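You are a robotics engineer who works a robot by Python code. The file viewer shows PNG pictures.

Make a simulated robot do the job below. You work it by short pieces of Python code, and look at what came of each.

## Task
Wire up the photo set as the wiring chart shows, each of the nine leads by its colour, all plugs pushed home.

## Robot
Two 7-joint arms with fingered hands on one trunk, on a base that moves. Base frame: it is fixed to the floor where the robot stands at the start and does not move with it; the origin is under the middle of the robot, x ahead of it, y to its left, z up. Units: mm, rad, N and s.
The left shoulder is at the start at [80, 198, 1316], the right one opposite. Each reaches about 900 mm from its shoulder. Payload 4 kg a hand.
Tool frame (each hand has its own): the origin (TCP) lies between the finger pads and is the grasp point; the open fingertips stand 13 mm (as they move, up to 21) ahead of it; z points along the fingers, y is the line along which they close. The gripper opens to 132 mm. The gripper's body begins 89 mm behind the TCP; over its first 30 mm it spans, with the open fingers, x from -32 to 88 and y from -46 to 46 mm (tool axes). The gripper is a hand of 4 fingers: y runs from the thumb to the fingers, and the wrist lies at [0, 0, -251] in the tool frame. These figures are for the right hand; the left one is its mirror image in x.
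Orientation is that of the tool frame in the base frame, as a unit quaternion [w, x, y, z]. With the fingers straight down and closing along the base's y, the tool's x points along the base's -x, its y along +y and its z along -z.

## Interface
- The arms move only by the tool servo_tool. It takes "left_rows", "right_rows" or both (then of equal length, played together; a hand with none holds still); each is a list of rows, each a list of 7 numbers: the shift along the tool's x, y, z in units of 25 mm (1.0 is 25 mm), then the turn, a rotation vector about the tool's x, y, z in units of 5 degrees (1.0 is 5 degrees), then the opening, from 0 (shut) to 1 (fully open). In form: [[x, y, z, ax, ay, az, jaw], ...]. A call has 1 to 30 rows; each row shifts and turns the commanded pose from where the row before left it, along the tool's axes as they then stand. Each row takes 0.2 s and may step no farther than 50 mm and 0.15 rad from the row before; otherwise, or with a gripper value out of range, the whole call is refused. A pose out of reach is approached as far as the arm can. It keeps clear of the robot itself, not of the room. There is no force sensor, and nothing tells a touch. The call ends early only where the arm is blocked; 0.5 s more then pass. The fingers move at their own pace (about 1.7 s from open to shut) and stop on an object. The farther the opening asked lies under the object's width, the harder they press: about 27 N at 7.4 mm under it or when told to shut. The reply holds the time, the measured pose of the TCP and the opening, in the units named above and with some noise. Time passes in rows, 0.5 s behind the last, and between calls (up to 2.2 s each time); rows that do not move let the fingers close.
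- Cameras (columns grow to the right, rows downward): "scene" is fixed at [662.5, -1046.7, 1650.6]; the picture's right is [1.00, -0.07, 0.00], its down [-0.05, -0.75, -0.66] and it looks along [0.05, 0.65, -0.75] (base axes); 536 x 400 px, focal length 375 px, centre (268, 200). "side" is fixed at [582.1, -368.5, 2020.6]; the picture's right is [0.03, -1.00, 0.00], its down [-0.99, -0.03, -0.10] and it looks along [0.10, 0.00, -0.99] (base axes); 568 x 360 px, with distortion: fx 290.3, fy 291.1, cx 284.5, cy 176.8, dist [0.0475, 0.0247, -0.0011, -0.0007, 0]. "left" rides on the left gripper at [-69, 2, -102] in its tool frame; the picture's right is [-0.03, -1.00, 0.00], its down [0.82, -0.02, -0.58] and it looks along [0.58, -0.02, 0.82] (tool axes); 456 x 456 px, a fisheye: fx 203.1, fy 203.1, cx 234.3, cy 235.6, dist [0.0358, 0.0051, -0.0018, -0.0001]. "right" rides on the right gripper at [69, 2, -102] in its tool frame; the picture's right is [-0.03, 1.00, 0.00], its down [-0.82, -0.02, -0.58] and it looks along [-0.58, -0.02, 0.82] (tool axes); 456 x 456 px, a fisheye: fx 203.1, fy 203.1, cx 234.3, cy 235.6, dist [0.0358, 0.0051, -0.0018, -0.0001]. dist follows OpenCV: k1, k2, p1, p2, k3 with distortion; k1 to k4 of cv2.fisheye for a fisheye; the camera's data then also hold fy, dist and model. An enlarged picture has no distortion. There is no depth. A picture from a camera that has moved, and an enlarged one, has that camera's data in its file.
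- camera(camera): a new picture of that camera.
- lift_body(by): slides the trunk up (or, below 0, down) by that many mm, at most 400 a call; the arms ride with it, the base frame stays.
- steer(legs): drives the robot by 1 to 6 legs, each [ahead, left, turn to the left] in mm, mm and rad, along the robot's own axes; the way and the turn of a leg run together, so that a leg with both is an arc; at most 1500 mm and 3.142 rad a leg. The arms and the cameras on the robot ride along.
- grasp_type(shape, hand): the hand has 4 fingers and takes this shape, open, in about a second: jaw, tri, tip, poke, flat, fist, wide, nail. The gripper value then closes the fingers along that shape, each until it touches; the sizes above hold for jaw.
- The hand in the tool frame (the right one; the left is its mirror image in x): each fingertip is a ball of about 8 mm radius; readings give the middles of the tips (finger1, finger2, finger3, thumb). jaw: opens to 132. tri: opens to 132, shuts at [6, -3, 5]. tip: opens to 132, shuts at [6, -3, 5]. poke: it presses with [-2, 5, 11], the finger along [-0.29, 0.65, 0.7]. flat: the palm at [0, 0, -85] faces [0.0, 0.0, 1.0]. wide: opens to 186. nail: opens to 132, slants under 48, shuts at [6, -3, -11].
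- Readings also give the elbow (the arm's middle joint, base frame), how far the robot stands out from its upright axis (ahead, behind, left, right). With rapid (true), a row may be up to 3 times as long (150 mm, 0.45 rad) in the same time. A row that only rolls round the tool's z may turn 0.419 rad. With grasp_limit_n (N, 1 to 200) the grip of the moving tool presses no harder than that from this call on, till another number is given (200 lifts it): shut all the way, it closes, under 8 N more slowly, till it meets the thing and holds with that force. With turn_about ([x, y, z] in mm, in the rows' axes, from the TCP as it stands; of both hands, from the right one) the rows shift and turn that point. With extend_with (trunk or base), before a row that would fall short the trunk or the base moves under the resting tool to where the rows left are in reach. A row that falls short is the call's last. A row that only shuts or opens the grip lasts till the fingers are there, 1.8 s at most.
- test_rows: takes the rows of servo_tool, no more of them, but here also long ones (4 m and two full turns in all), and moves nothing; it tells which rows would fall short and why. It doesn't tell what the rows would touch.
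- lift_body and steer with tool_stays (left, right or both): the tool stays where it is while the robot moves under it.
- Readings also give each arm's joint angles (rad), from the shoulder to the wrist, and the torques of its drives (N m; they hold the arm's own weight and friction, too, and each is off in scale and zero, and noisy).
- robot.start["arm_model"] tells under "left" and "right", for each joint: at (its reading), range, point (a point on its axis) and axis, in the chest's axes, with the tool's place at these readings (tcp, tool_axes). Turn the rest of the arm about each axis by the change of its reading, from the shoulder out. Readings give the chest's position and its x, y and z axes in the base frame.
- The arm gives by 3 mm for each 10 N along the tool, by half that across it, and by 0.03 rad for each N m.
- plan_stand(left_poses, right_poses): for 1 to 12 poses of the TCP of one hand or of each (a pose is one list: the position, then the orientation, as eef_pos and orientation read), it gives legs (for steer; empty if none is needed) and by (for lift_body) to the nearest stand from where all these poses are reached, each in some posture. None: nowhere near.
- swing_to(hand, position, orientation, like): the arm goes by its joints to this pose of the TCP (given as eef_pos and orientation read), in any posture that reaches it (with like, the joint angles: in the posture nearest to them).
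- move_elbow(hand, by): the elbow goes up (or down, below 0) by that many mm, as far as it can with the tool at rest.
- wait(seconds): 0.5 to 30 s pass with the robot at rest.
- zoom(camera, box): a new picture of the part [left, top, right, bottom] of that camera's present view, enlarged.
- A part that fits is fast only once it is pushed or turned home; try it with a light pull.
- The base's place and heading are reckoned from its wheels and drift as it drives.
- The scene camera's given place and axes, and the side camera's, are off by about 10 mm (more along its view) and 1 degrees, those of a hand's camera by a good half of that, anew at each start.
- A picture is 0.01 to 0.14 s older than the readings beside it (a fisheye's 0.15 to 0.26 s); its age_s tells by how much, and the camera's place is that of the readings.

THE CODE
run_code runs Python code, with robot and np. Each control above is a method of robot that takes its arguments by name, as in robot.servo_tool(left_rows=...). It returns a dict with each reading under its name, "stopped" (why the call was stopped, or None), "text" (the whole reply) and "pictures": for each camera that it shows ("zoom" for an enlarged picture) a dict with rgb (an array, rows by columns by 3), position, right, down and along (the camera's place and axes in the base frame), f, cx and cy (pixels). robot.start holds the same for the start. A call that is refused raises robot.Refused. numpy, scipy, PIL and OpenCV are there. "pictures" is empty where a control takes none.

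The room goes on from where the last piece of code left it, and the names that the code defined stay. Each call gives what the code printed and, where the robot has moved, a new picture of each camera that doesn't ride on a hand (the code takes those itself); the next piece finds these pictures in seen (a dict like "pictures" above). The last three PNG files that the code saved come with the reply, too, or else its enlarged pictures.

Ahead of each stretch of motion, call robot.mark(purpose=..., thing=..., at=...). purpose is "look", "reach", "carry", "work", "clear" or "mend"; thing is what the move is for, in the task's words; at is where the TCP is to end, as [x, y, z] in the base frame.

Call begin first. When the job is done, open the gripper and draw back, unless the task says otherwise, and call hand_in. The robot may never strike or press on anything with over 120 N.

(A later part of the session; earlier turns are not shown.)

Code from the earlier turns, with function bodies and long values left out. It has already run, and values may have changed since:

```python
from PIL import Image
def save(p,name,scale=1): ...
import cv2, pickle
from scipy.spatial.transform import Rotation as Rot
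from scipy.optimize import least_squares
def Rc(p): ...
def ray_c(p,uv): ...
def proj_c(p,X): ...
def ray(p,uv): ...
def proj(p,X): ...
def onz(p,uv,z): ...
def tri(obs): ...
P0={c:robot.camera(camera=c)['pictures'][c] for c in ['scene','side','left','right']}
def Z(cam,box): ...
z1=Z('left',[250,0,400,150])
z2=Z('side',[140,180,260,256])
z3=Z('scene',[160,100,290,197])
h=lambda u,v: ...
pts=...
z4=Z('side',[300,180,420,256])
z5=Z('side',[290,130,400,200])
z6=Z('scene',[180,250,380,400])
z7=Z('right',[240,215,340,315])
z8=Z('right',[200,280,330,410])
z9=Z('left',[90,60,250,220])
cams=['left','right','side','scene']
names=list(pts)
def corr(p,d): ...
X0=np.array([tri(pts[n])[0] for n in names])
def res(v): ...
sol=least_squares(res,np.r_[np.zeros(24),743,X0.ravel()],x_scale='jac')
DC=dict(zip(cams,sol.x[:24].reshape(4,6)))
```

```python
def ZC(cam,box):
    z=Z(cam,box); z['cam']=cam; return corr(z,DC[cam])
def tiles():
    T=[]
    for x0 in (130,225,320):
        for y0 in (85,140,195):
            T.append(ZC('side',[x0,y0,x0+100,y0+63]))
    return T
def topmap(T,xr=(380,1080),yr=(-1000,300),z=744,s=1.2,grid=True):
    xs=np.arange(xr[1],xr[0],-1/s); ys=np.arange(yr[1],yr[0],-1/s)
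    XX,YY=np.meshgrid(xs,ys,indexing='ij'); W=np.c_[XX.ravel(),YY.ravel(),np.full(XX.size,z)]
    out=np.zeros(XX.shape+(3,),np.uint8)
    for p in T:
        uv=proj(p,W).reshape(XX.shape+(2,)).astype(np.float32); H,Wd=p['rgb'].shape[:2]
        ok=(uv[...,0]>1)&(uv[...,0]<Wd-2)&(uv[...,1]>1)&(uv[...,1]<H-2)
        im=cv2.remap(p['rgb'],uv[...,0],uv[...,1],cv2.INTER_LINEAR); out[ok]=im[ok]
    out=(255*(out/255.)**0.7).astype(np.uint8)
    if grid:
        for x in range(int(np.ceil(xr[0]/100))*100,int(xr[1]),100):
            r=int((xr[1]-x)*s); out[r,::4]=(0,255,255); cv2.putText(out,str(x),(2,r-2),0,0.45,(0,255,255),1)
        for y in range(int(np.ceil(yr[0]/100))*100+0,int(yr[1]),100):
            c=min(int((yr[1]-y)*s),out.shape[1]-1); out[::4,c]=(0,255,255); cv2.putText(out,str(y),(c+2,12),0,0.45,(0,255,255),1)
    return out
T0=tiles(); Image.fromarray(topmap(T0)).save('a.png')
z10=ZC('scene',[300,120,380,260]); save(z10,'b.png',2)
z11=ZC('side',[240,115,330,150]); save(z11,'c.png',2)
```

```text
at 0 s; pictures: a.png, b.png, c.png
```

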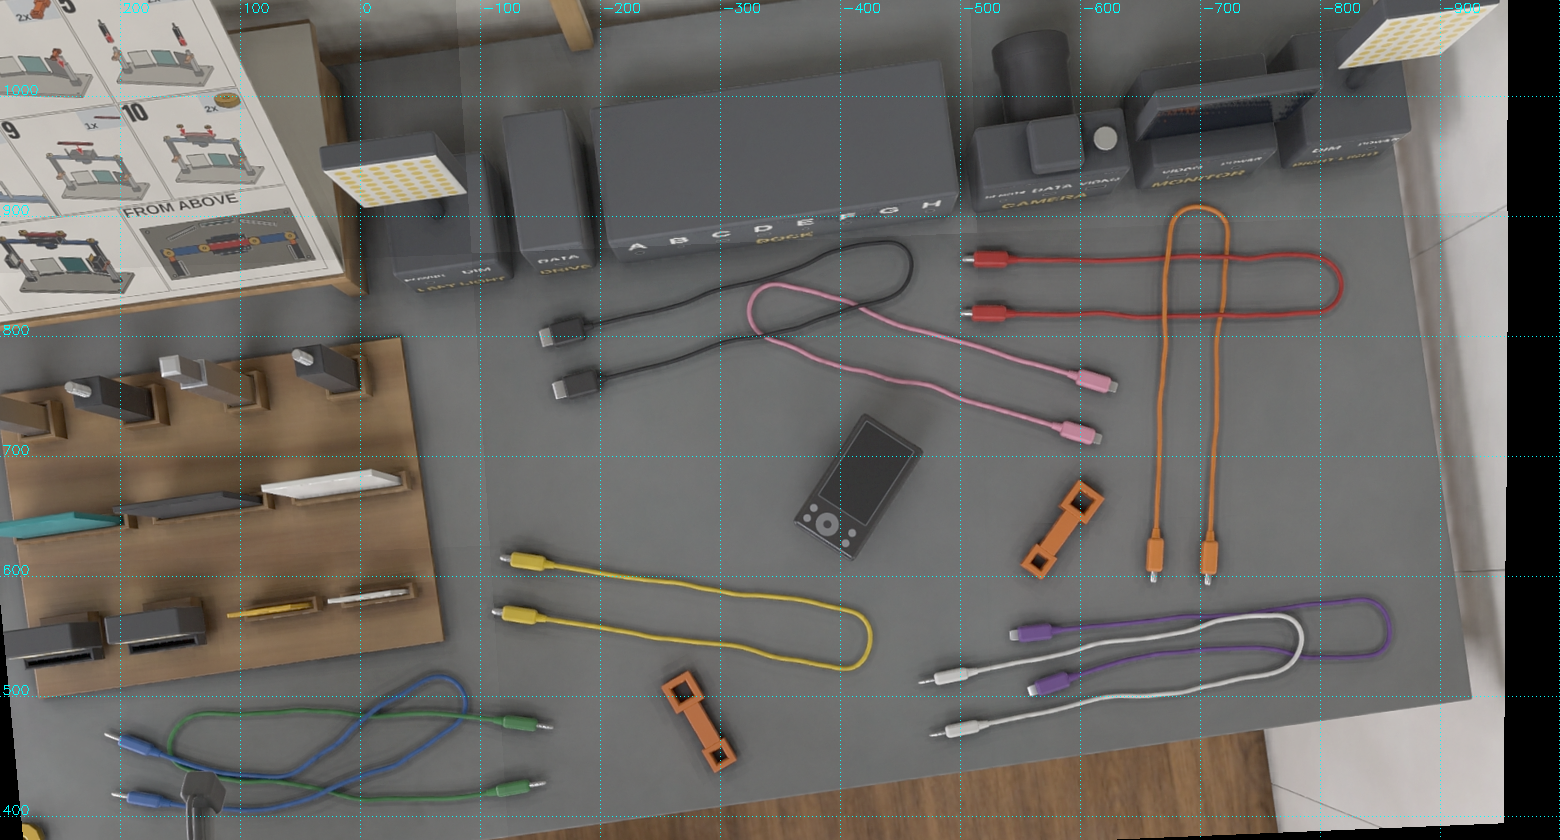

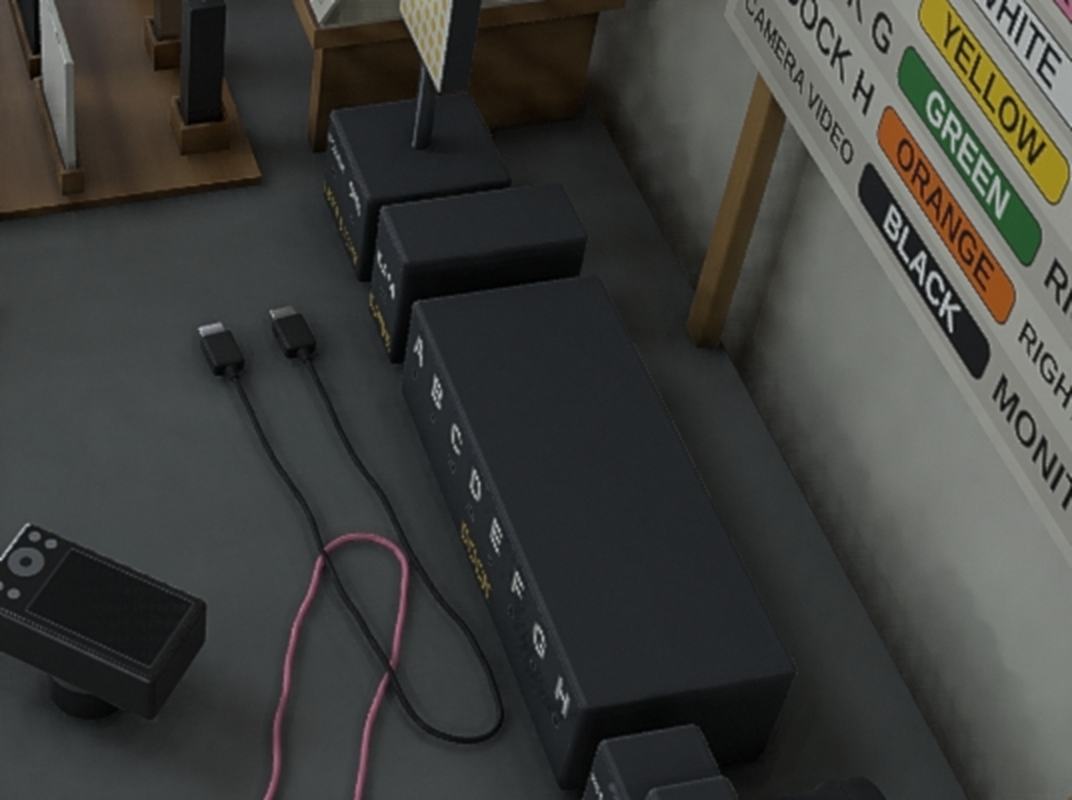

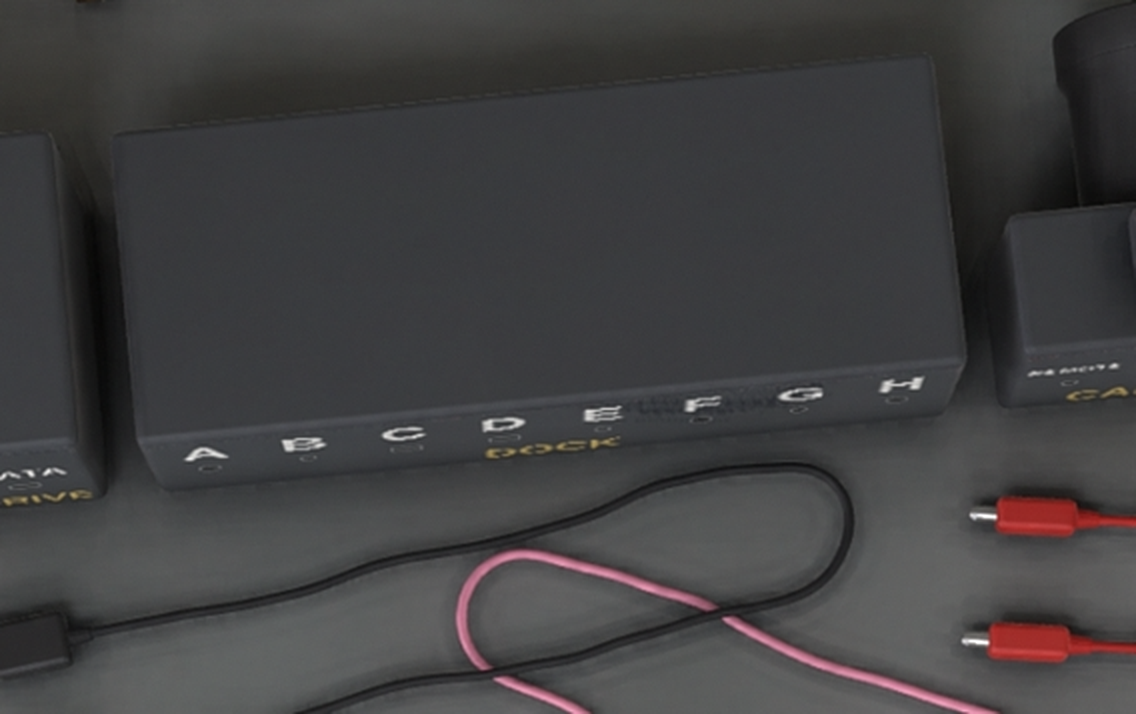

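```python
S=corr(P0['side'],DC['side']); SC=corr(P0['scene'],DC['scene'])
print('estop',tri([(S,h(394,560)),(SC,(148,212))]))
print('led',tri([(S,h(482,564)),(SC,(139.5,257))]))
z12=ZC('scene',[0,0,200,300]); save(z12,'a.png',2)
z13=ZC('side',[330,60,568,360]); save(z13,'b.png',2)
z14=ZC('left',[150,150,320,390]); save(z14,'c.png',2)
```

```text
estop (array([140.05, 126.62, 250.53]), [2.971978722887422, 2.9719787228874615])
led (array([ 139.94, -130.67,  254.4 ]), [1.5229586769318264, 1.5229586769317878])
at 0 s; pictures: a.png, b.png, c.png
```

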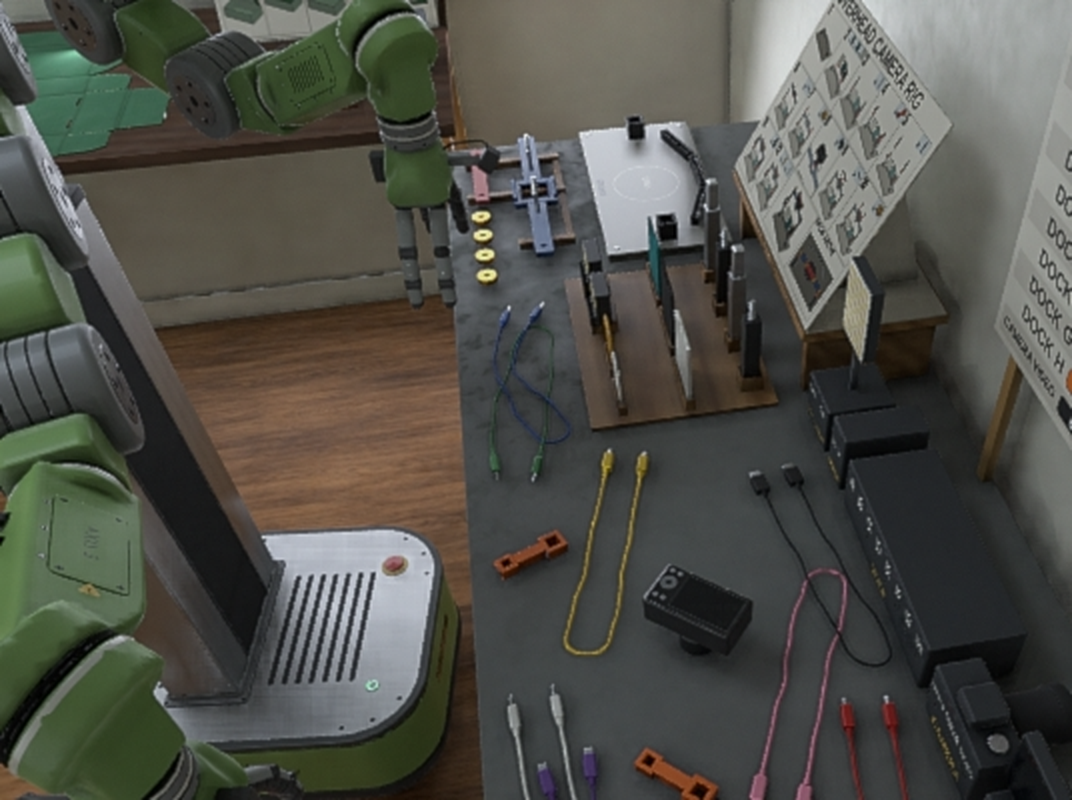

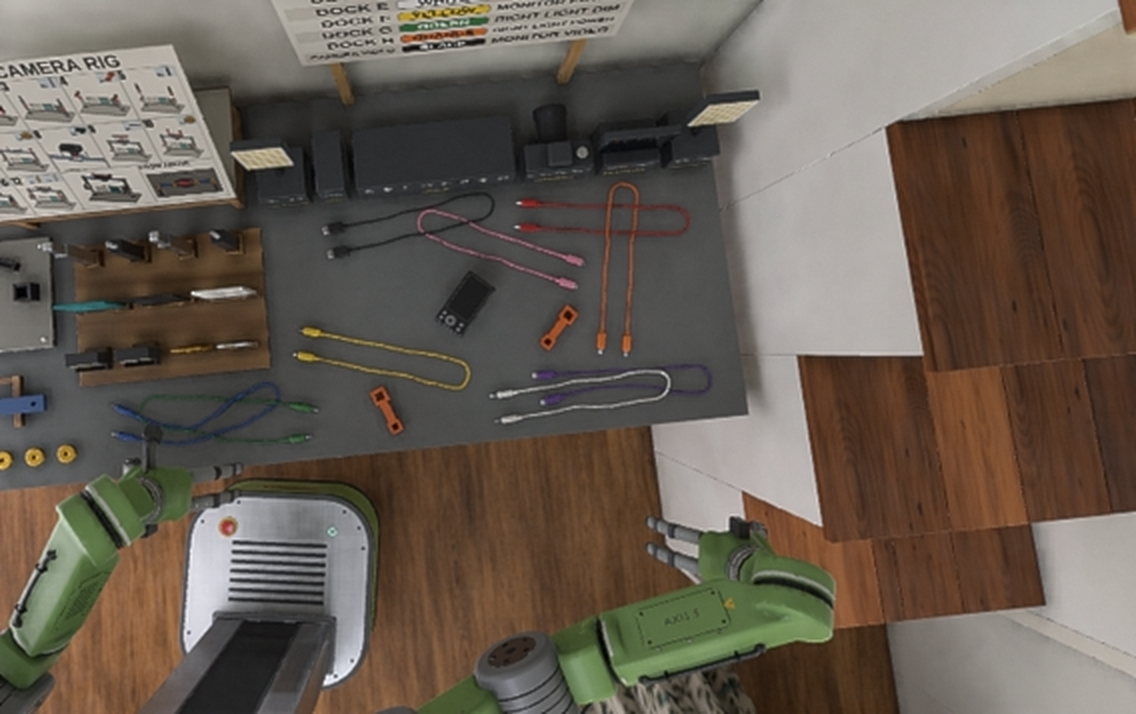

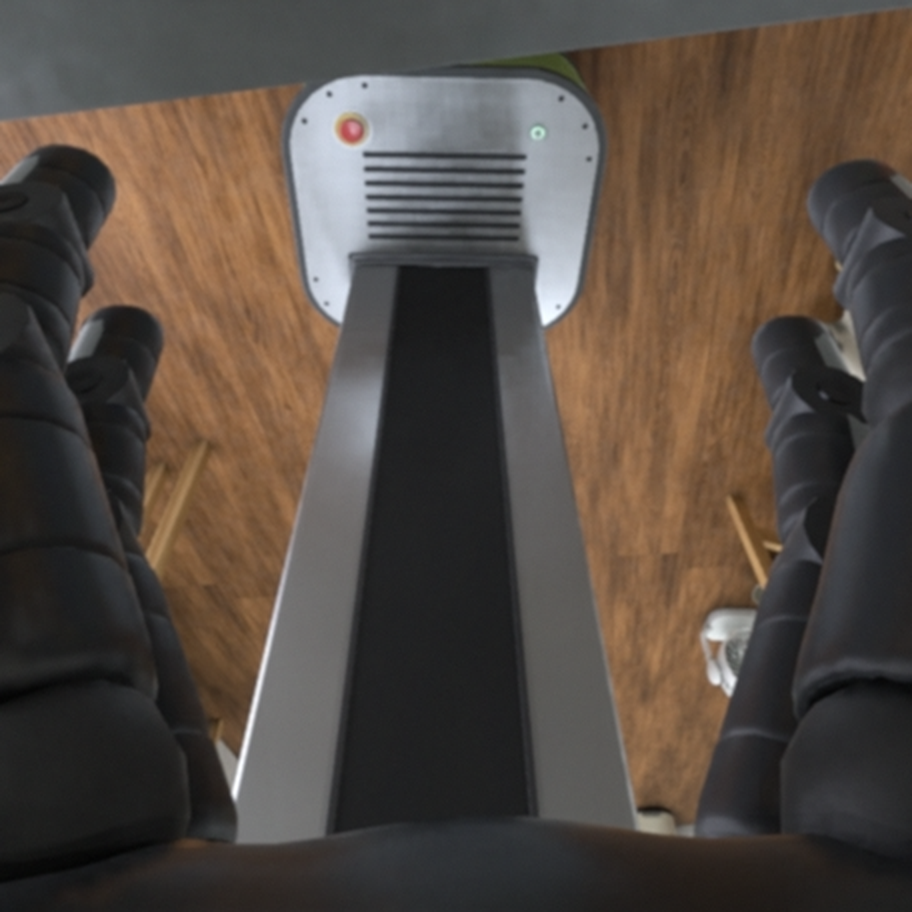

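```python
AM=robot.start['arm_model']
def fk(hand,q,full=False):
    m=AM[hand]; R=np.eye(3); t=np.zeros(3); P=[];A=[]
    for i in range(7):
        a=np.array(m['axis'][i]); a=a/np.linalg.norm(a); p=np.array(m['point'][i])
        P.append(R@p+t); A.append(R@a)
        Ri=Rot.from_rotvec(a*(q[i]-m['at'][i])).as_matrix()
        t=R@(p-Ri@p)+t; R=R@Ri
    T=R@np.array(m['tcp'])+t; Rt=R@np.array(m['tool_axes']).T
    return (T,Rt,np.array(P),np.array(A)) if full else (T,Rt)
def Rz(d): return Rot.from_euler('z',d,degrees=True).as_matrix()
def toolR(hand,head,tilt=0):
    # camera behind the plug; head = heading of the plug's tip; tilt>0: fingers point forward
    R0=np.diag([-1.,1,-1]) if hand=='right' else np.diag([1.,-1,-1])
    return Rz(head)@Rot.from_euler('y',-tilt,degrees=True).as_matrix()@R0
def quat(R):
    x,y,z,w=Rot.from_matrix(R).as_quat(); return [w,x,y,z]
def q2R(q): return Rot.from_quat([q[1],q[2],q[3],q[0]]).as_matrix()
def ik(hand,T,R,q0,iters=150):
    lo,hi=np.array(AM[hand]['range']).T; q=np.array(q0,float); lo=lo+.04;hi=hi-.04
    for i in range(iters):
        t,r,P,A=fk(hand,q,True); e=np.r_[T-t,200*Rot.from_matrix(R@r.T).as_rotvec()]
        if np.linalg.norm(e)<0.3: break
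        J=np.vstack([np.cross(A,t-P).T,200*A.T]); free=np.ones(7)
        for k in range(3):
            Jf=J*free; dq=Jf.T@np.linalg.solve(Jf@Jf.T+100*np.eye(6),e)
            bad=((q+dq>hi)&(dq>0)&(q>hi-1e-3))|((q+dq<lo)&(dq<0)&(q<lo+1e-3))
            if not bad.any(): break
            free[bad]=0
        dq*=min(1,0.3/max(1e-9,np.abs(dq).max())); q=np.clip(q+dq,lo,hi)
    return q,np.linalg.norm(e)
print(toolR('right',0,20)[:,2])
# wrist reach envelope in the arm's plane
for hand in ['right']:
    q0=AM[hand]['at']
    for tilt in (0,20,30):
      print('tilt',tilt)
      for dz in (-250,-350,-450,-550,-650):
        ok=[]
        for r in range(100,900,25):
            T=np.array([77.9+r,-194.5,dz]); q,e=ik(hand,T,toolR(hand,0,tilt),[0,1.1,0,0.85,2.28,2.3,0.7])
            if e<1: ok.append(r)
        print(dz,ok[:1],ok[-1:],len(ok))
```

```text
[ 0.34  0.   -0.94]
tilt 0
-250 [475] [625] 7
-350 [250] [625] 16
-450 [100] [600] 21
-550 [100] [575] 20
-650 [100] [500] 17
tilt 20
-250 [275] [725] 19
-350 [200] [700] 21
-450 [150] [675] 22
-550 [100] [625] 22
-650 [100] [500] 13
tilt 30
-250 [225] [750] 22
-350 [225] [750] 22
-450 [175] [700] 22
-550 [125] [625] 18
-650 [125] [125] 1
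at 0 s; pictures: none, as the robot has not moved
```

```python
robot.mark(purpose='reach',thing='black lead plug',at=[337,-760,972])
r=robot.grasp_type(shape='nail',hand='right'); print(r['text'])
p=robot.camera(camera='right')['pictures']['right']; save(p,'a.png',2)
save(Z('scene',[10,270,140,400]),'b.png',2)
```

```text
t: 0.9
left_eef_pos: [388.6, -7.8, 975.0]
left_orientation: [-0.001, 0.0, 1.0, 0.001]
left_finger_gap: 131.7
left_shape: jaw
left_fingertips: [[-18.3, 74.3, 4.9], [17.6, 73.8, 5.1], [18.3, -74.0, 4.9], [-17.0, -73.9, 5.5]]
left_joint angles: [-0.585, -0.506, 1.552, 1.012, 1.855, 2.852, -2.274]
left_joint torques: [0.01, 8.97, 13.63, 5.63, 0.06, -0.12, 0.09]
left_elbow: [145.9, 152.0, 1116.5]
right_eef_pos: [336.9, -760.0, 972.3]
right_orientation: [-0.001, -0.001, 1.0, 0.0]
right_finger_gap: 132.2
right_shape: nail
right_fingertips: [[17.6, 74.0, 4.8], [-18.2, 73.5, 4.5], [-18.0, -74.1, 5.5], [17.6, -73.5, 4.5]]
right_joint angles: [1.141, 1.129, -0.14, 0.845, 2.286, 2.321, -0.426]
right_joint torques: [-1.16, 20.77, 11.95, 5.02, 0.05, 0.18, 0.02]
right_elbow: [210.4, -482.4, 1179.7]
trunk travel left (down, up): [-725.0, 115.0]
robot x, y, heading: [0.4, -2.4, -0.004]
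stands out: [484.0, 275.0, 319.0, 843.0]
chest position: [1.6, -2.7, 1315.2]
chest axes: [[1.0, 0.0, -0.0016], [0.0, 1.0, 0.0023], [0.0016, -0.0023, 1.0]]
at 1 s; pictures: scene, side, a.png, b.png
```

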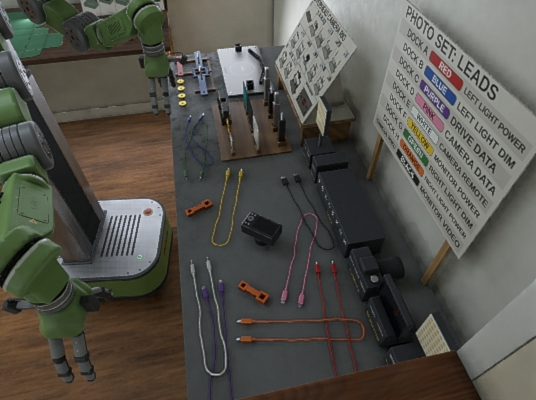

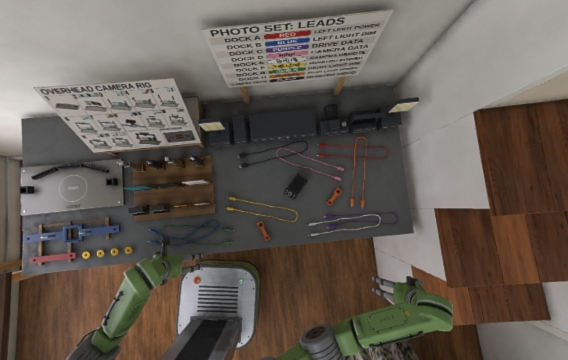

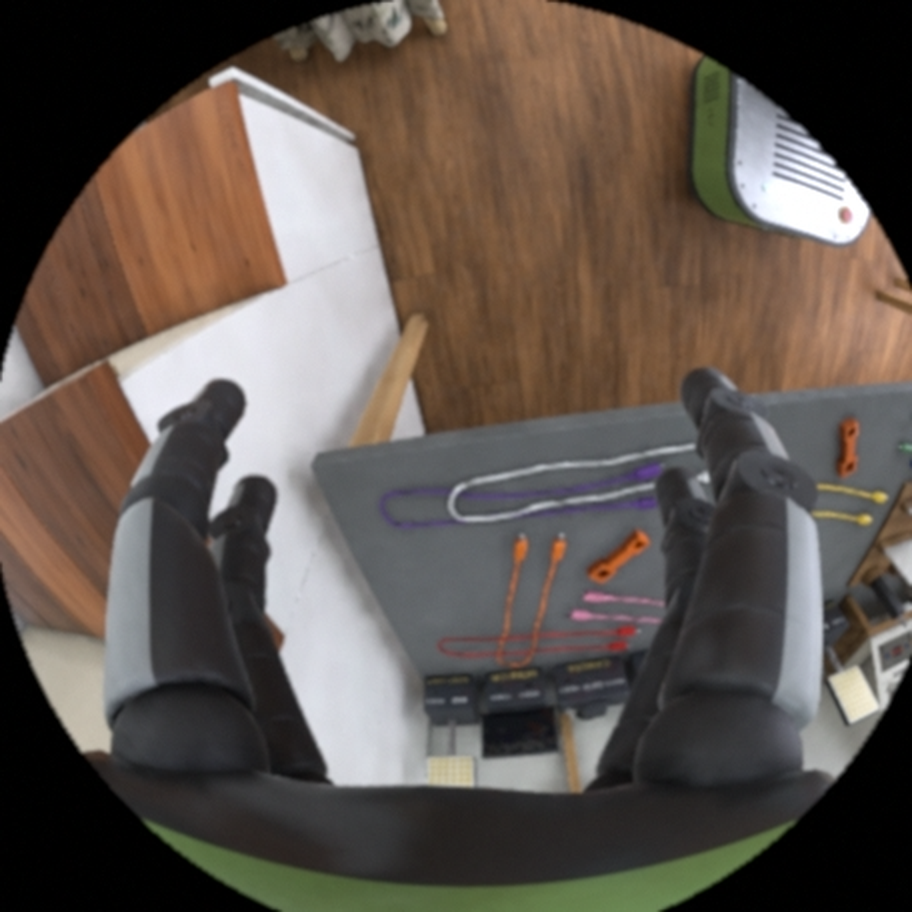

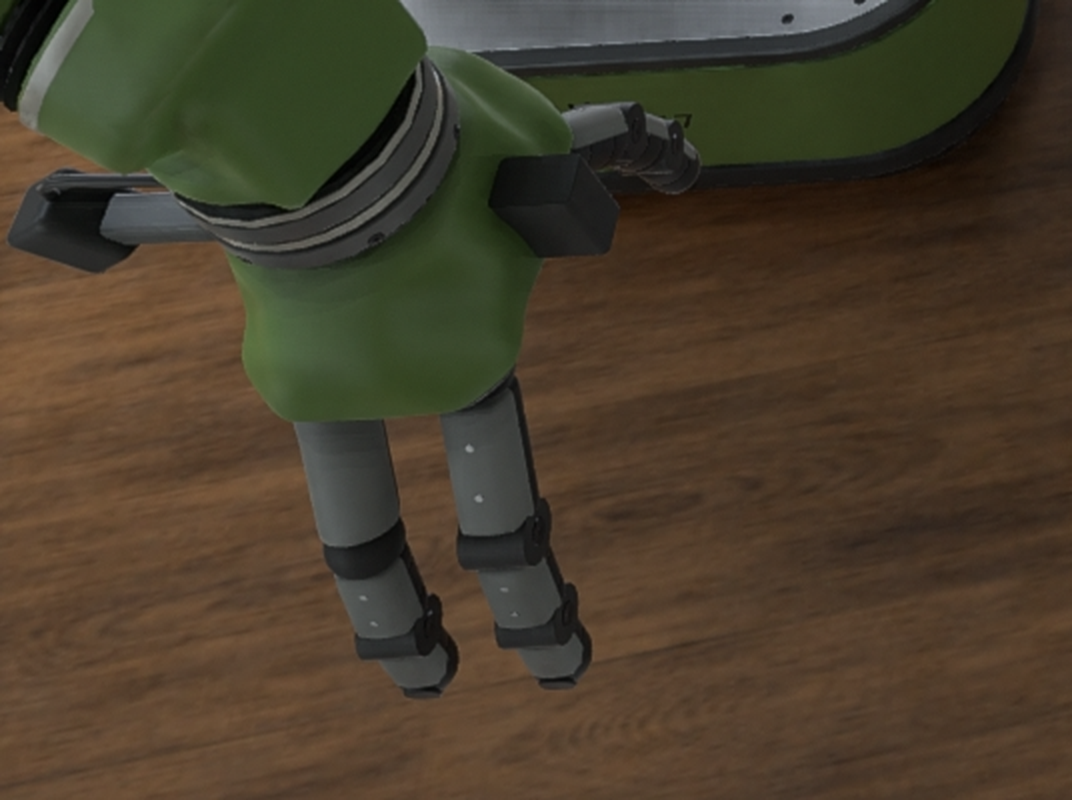

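```python
RC=corr(P0['right'],DC['right']); LC=corr(P0['left'],DC['left'])
print('step1 in',tri([(RC,h(287,286)),(z13,h(742,490))]))
print('step2 nose',tri([(RC,h(108,360)),(z13,h(822,540))]))
print('wall floor',onz(z13,[h(652,430),h(662,520)],0),onz(RC,[h(356,140),h(425,430)],0))
print('table corner',onz(z13,[h(747,414),h(700,62)],740))
print('table leg foot',onz(RC,[h(418,320)],0))
print('pouf feet',onz(RC,[h(437,30),h(298,55)],0))
za=ZC('scene',[370,290,480,380]); save(za,'a.png',2)
zb=ZC('side',[345,85,435,142]); save(zb,'b.png',2)
zc=ZC('scene',[200,60,350,175]); save(zc,'c.png',2)
```

```text
step1 in (array([ 337.44, -990.01,  567.14]), [1.3615851423439946, 1.361585142344363])
step2 nose (array([ 318.72, -980.52,  881.7 ]), [1.7443188348732375, 1.7443188348734144])
wall floor [[  395.73  -977.18     0.  ]
 [  151.03 -1007.38     0.  ]] [[   57.02 -1024.96     0.  ]
 [  878.81  -908.82     0.  ]]
table corner [[ 499.75 -924.49  740.  ]
 [1149.55 -838.79  740.  ]]
table leg foot [[ 539.18 -902.18    0.  ]]
pouf feet [[ -213.23  -821.76     0.  ]
 [ -201.14 -1159.05     0.  ]]
at 1 s; pictures: a.png, b.png, c.png
```

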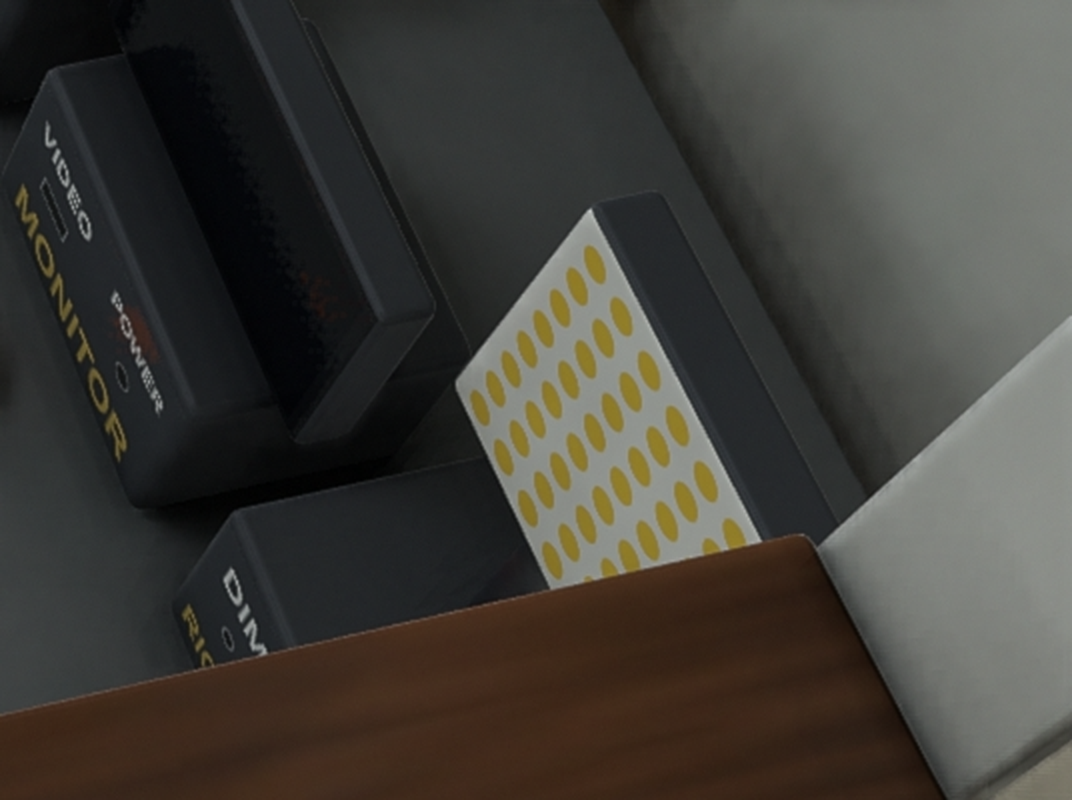

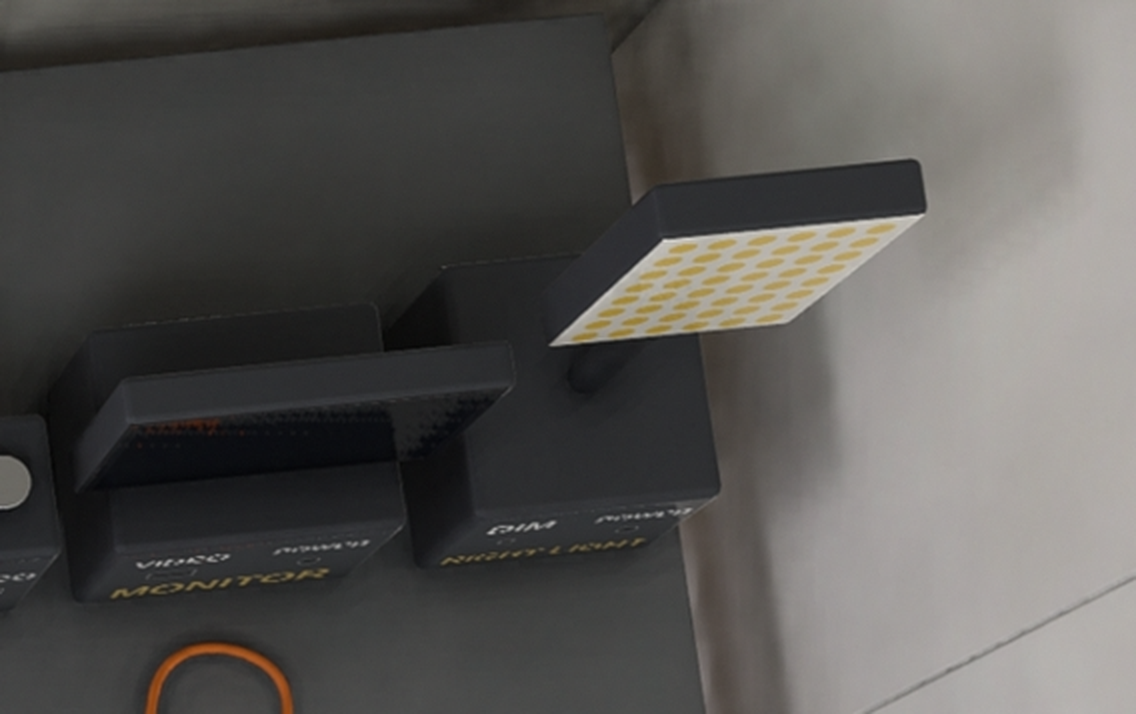

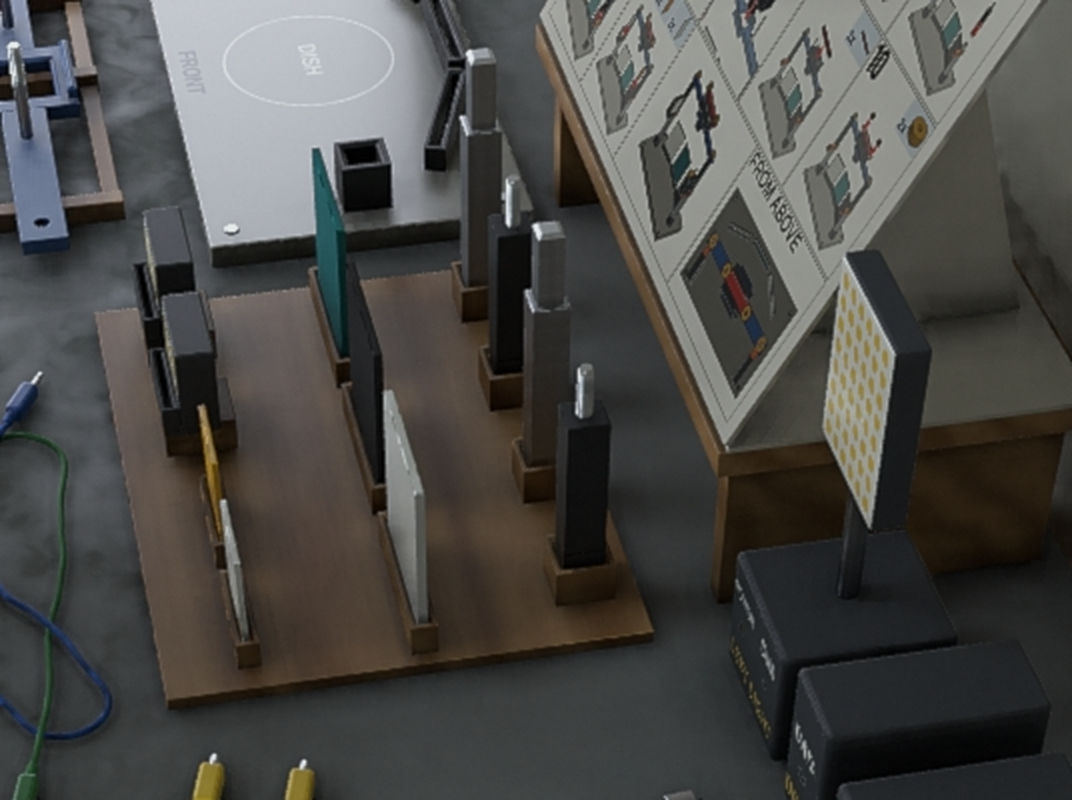

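```python
z8c=corr(z8,DC['right']); z5c=corr(z5,DC['side']); z6c=corr(z6,DC['scene'])
SK={}
for n,a,b in zip('ABCDEFGH',[(209,467),(308,458),(407,448),(505,438),(602,429),(700,419),(798,409),(897,400)],[(415,376),(433,419),(452,466),(471,513),(491,561),(512,611),(534,664),(557,720)]):
    SK[n]=tri([(z11,h(*a)),(z10,h(*b))])[0]
SK['mon_pow']=tri([(zb,h(308,560)),(za,h(122,376)),(z8c,h(328,331))])[0]
SK['r_dim']=tri([(zb,h(505,541)),(za,h(228,638)),(z8c,h(228,339))])[0]
SK['r_pow']=tri([(zb,h(626,530)),(z8c,h(168,344))])[0]
for n,k in [('cam_vid','s_camvid'),('cam_data','s_camdata'),('cam_rem','s_camrem'),('mon_vid','s_monvid')]: SK[n]=sol.x[25:].reshape(-1,3)[names.index(k)]
zd=ZC('side',[198,105,298,165])
for n,a in [('l_pow',(216,472)),('l_dim',(325,461)),('drive',(497,443))]: SK[n]=onz(zd,h(*a),775.5)[0]
for n in SK: print(n,SK[n])
A=np.array(list(SK.values())); print(np.degrees(np.arctan(-np.polyfit(A[:,1],A[:,0],1)[0])))
print('light top',tri([(zb,h(665,238)),(za,h(592,210))]),'bottom',tri([(zb,h(551,346)),(za,h(456,384))]))
print('mon top',tri([(zb,h(513,388)),(za,h(380,322))]))
print('dock top',tri([(z11,h(962,358)),(z10,h(583,710))]))
print('compact',tri([(z5c,h(196,515)),(z10,h(207,600))]))
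ze=ZC('side',[150,130,240,200]); save(ze,'a.png',2)
zf=ZC('scene',[225,195,305,255]); save(zf,'b.png',2)
zg=ZC('scene',[270,165,320,200]); save(zg,'c.png',2)
```

```text
A [ 863.63 -235.6   771.28]
B [ 868.13 -269.78  772.6 ]
C [ 873.26 -303.78  771.79]
D [ 877.99 -337.51  772.22]
E [ 882.6  -370.92  772.87]
F [ 887.34 -404.62  773.9 ]
G [ 892.26 -438.33  774.14]
H [ 897.02 -472.41  774.23]
mon_pow [ 932.19 -721.35  775.35]
r_dim [ 941.75 -789.64  775.57]
r_pow [ 947.18 -831.33  776.06]
cam_vid [ 915.63 -607.43  775.89]
cam_data [ 910.58 -569.84  775.13]
cam_rem [ 905.02 -532.14  775.31]
mon_vid [ 925.17 -673.96  775.68]
l_pow [838.84 -65.97 775.5 ]
l_dim [ 844.81 -107.29  775.5 ]
drive [ 854.48 -172.51  775.5 ]
8.047342800179953
light top (array([ 976.77, -767.68,  977.51]), [0.5324079824695268, 0.5324079824688436]) bottom (array([ 975.82, -767.79,  881.61]), [0.4653905088919096, 0.4653905088918518])
mon top (array([ 960.13, -754.04,  886.91]), [0.7936618827457125, 0.7936618827459085])
dock top (array([ 901.93, -490.83,  810.01]), [0.9178949240851555, 0.9178949240847764])
compact (array([ 708.27, -459.51,  868.94]), [15.55192287256626, 15.551922872566283])
at 1 s; pictures: a.png, b.png, c.png
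```

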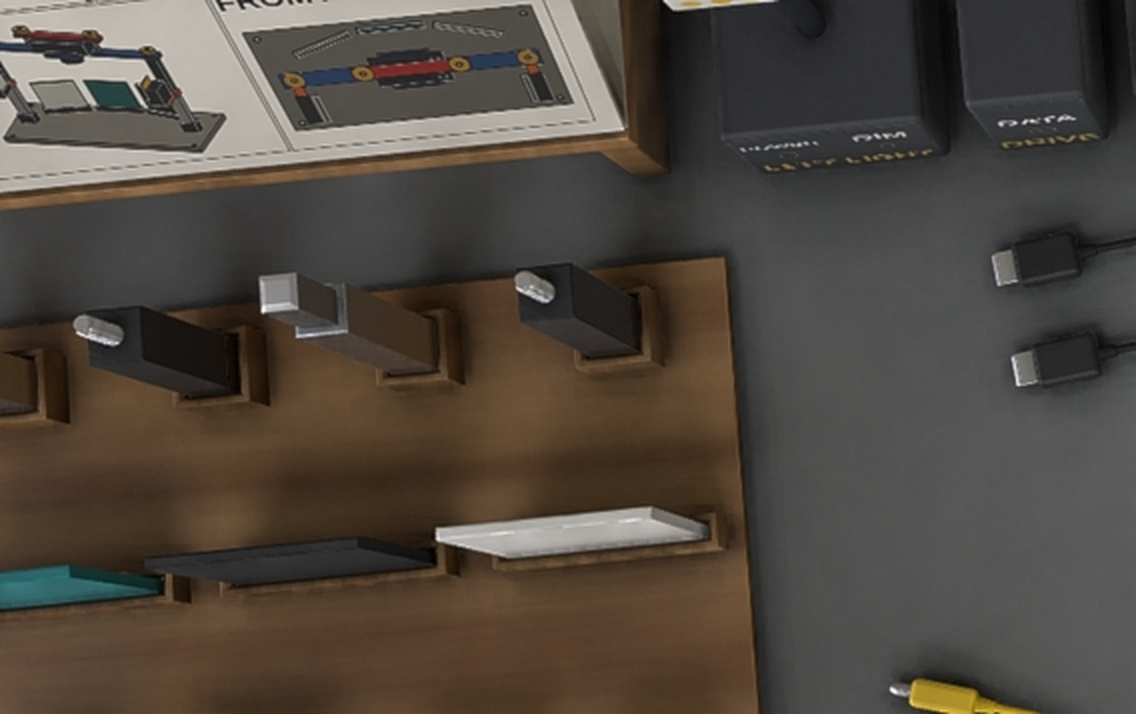

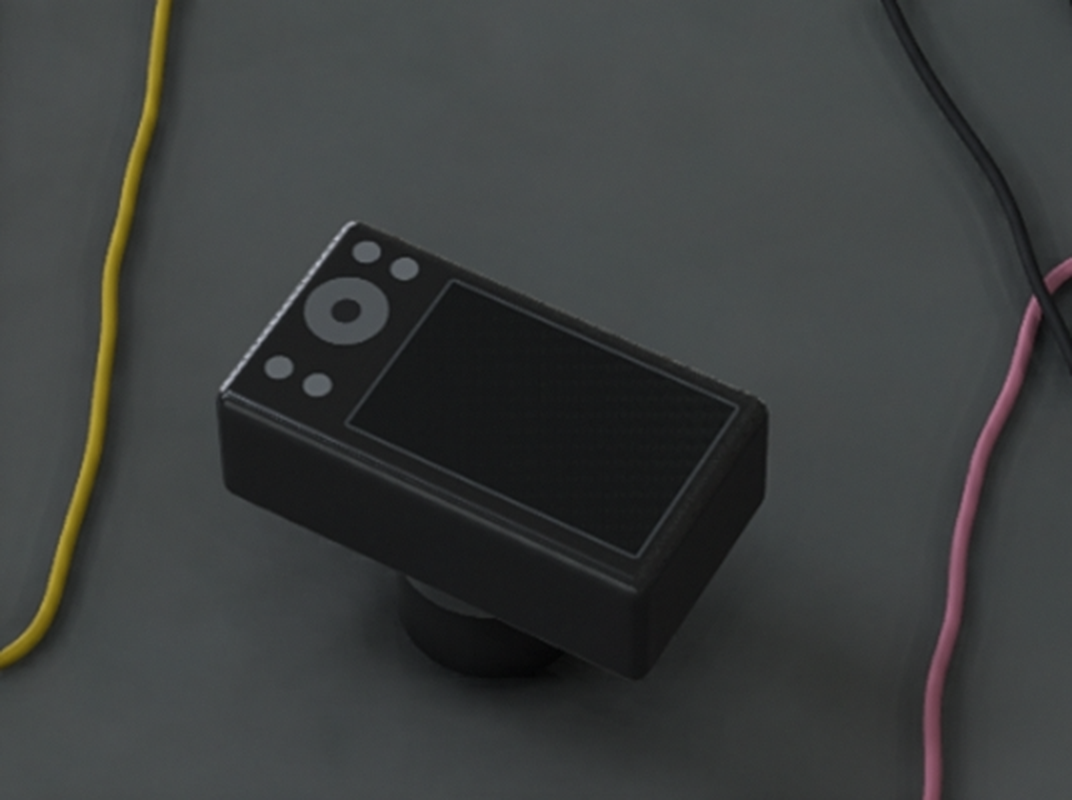

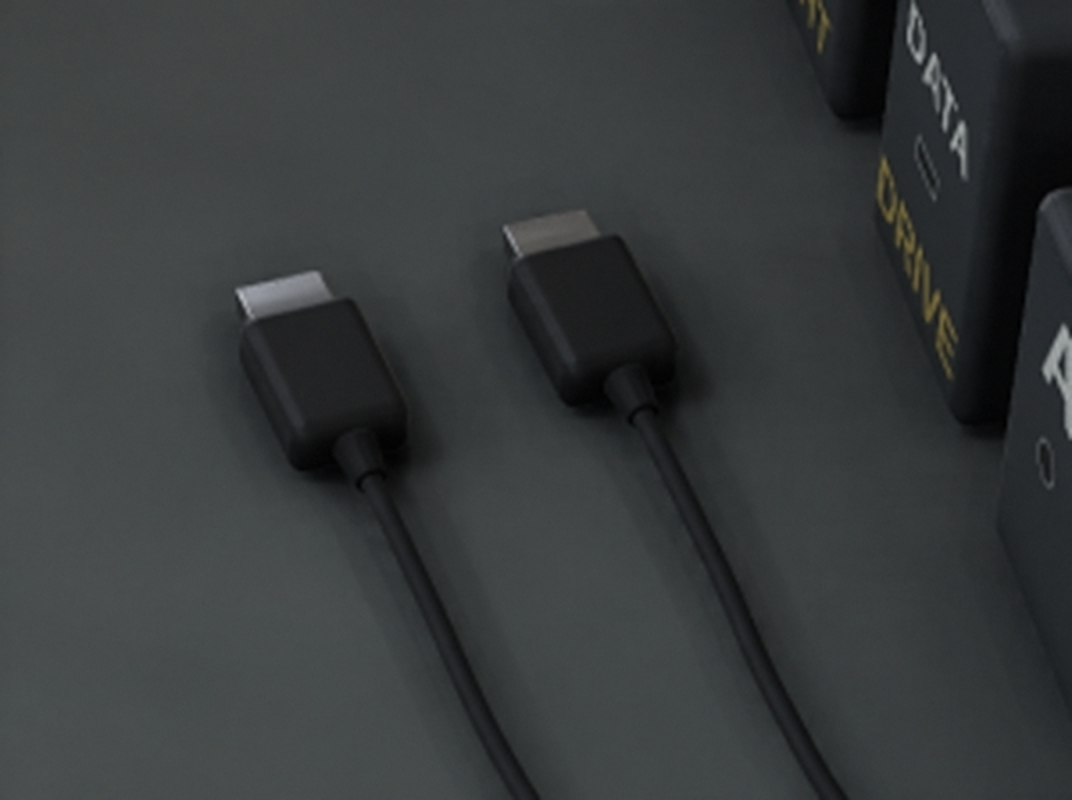

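```python
print('compact',tri([(z5c,h(196,515)),(zf,h(638,590))]))
print('post pin',tri([(ze,h(522,282)),(zc,h(585,367))]))
print('post top near corner',tri([(ze,h(568,265)),(zc,h(610,420))]),tri([(ze,h(573,298)),(zc,h(566,424))]))
print('post2',tri([(ze,h(278,293)),(zc,h(548,230))]))
print('white card',tri([(ze,h(652,512)),(zc,h(420,493))]))
print('stand corner',tri([(ze,h(630,135)),(zc,h(721,455))]))
PL={'k1':([797,-164],103),'k2':([757,-178],103),'pk1':([762,-611],-105),'pk2':([719,-598],-105),'r1':([863,-526],90),'r2':([819,-524],90),
 'o1':([618,-662],177),'o2':([617,-707],177),'y1':([612,-140],80),'y2':([567,-133],80),'w1':([516,-493],100),'w2':([472,-502],100),
 'p1':([552,-562],95),'p2':([510,-576],105),'g1':([477,-133],-98),'g2':([424,-128],-80),'b1':([459,186],67),'b2':([413,179],82)}
rng=np.random.default_rng(0)
def reach(hand,base,zc_,T,R,n=4):
    Rb=Rz(base[2]); Tc=Rb.T@(np.array(T)-[base[0],base[1],zc_]); Rcx=Rb.T@R
    sh=np.array(AM[hand]['point'][1]); az=np.arctan2(*(Tc-251*Rcx[:,2]-sh)[1::-1])
    for s in (1,-1):
        for j7 in (-2,0,2):
            q,e=ik(hand,Tc,Rcx,[-az if hand=='right' else az,1.0,0.2,0.85,2.28*s,2.3*s,j7],60)
            if e<1: return q
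    return None
for base,zc_,tilt in [((300,-330,8),1200,0),((300,-330,8),1200,20),((250,-330,8),1200,20),((250,-400,8),1200,20)]:
    print(base,zc_,tilt)
    for hand in ('right','left'):
        print(hand,'S:',[n for n,x in SK.items() if reach(hand,base,zc_,x-[15,2,0],toolR(hand,8,tilt)) is not None])
        print(hand,'P:',[n for n,(x,a) in PL.items() if reach(hand,base,zc_,x+[748],toolR(hand,a,tilt)) is not None])
```

```text
compact (array([ 697.97, -463.71,  813.7 ]), [0.07774953299896839, 0.07774953299905574])
post pin (array([762.67,   6.93, 883.85]), [0.3078321733942236, 0.30783217339440816])
post top near corner (array([774.57,  -2.05, 858.04]), [0.616178282851882, 0.6161782828519432]) (array([756.65,  -6.18, 860.74]), [3.7773041412664536, 3.7773041412663346])
post2 (array([750.94,  91.15, 906.55]), [0.138192841768971, 0.13819284176900218])
white card (array([678.76, -39.11, 847.62]), [0.21837536240943514, 0.21837536240945982])
stand corner (array([829.13, -19.6 , 847.28]), [0.13303080541974618, 0.13303080541955836])
(300, -330, 8) 1200 0
right S: ['A', 'B', 'C', 'D', 'E', 'F', 'G', 'H', 'mon_pow', 'r_dim', 'r_pow', 'cam_vid', 'cam_data', 'cam_rem', 'mon_vid', 'l_pow', 'l_dim', 'drive']
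right P: ['k1', 'k2', 'pk1', 'pk2', 'r1', 'r2', 'o1', 'o2', 'y1', 'y2', 'w1', 'w2', 'p1', 'p2', 'g1', 'g2']
left S: ['A', 'B', 'C', 'D', 'E', 'F', 'G', 'l_pow', 'l_dim', 'drive']
left P: ['k1', 'k2', 'pk2', 'o1', 'y1', 'y2', 'w1', 'w2', 'p1', 'p2', 'g1', 'g2', 'b1', 'b2']
(300, -330, 8) 1200 20
right S: ['A', 'B', 'C', 'D', 'E', 'F', 'G', 'H', 'mon_pow', 'r_dim', 'r_pow', 'cam_vid', 'cam_data', 'cam_rem', 'mon_vid', 'l_pow', 'l_dim', 'drive']
right P: ['k1', 'k2', 'pk1', 'pk2', 'r1', 'r2', 'o2', 'y1', 'y2', 'w1', 'w2', 'p1', 'g1', 'g2', 'b2']
left S: ['A', 'B', 'C', 'D', 'E', 'F', 'G', 'H', 'l_pow', 'l_dim', 'drive']
left P: ['k1', 'k2', 'y1', 'y2', 'w1', 'w2', 'p1', 'p2', 'g1', 'g2', 'b1', 'b2']
(250, -330, 8) 1200 20
right S: ['A', 'B', 'C', 'D', 'E', 'F', 'G', 'H', 'mon_pow', 'r_dim', 'cam_vid', 'cam_data', 'cam_rem', 'mon_vid', 'l_pow', 'l_dim', 'drive']
right P: ['k1', 'k2', 'pk1', 'pk2', 'r1', 'r2', 'o1', 'o2', 'y1', 'y2', 'w1', 'w2', 'p1', 'p2', 'g1', 'g2', 'b2']
left S: ['A', 'B', 'C', 'D', 'E', 'F', 'G', 'H', 'l_pow', 'l_dim', 'drive']
left P: ['k1', 'k2', 'y1', 'y2', 'w1', 'w2', 'p1', 'p2', 'g1', 'g2', 'b1', 'b2']
(250, -400, 8) 1200 20
right S: ['A', 'B', 'C', 'D', 'E', 'F', 'G', 'H', 'mon_pow', 'r_dim', 'r_pow', 'cam_vid', 'cam_data', 'cam_rem', 'mon_vid', 'l_dim', 'drive']
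right P: ['k2', 'pk1', 'pk2', 'r1', 'r2', 'o1', 'o2', 'y1', 'y2', 'w1', 'w2', 'p1', 'p2', 'g1', 'g2']
left S: ['A', 'B', 'C', 'D', 'E', 'F', 'G', 'H', 'cam_rem', 'l_pow', 'l_dim', 'drive']
left P: ['k1', 'k2', 'pk2', 'y1', 'y2', 'w1', 'w2', 'p1', 'p2', 'g1', 'g2', 'b1', 'b2']
at 1 s; pictures: none, as the robot has not moved
```

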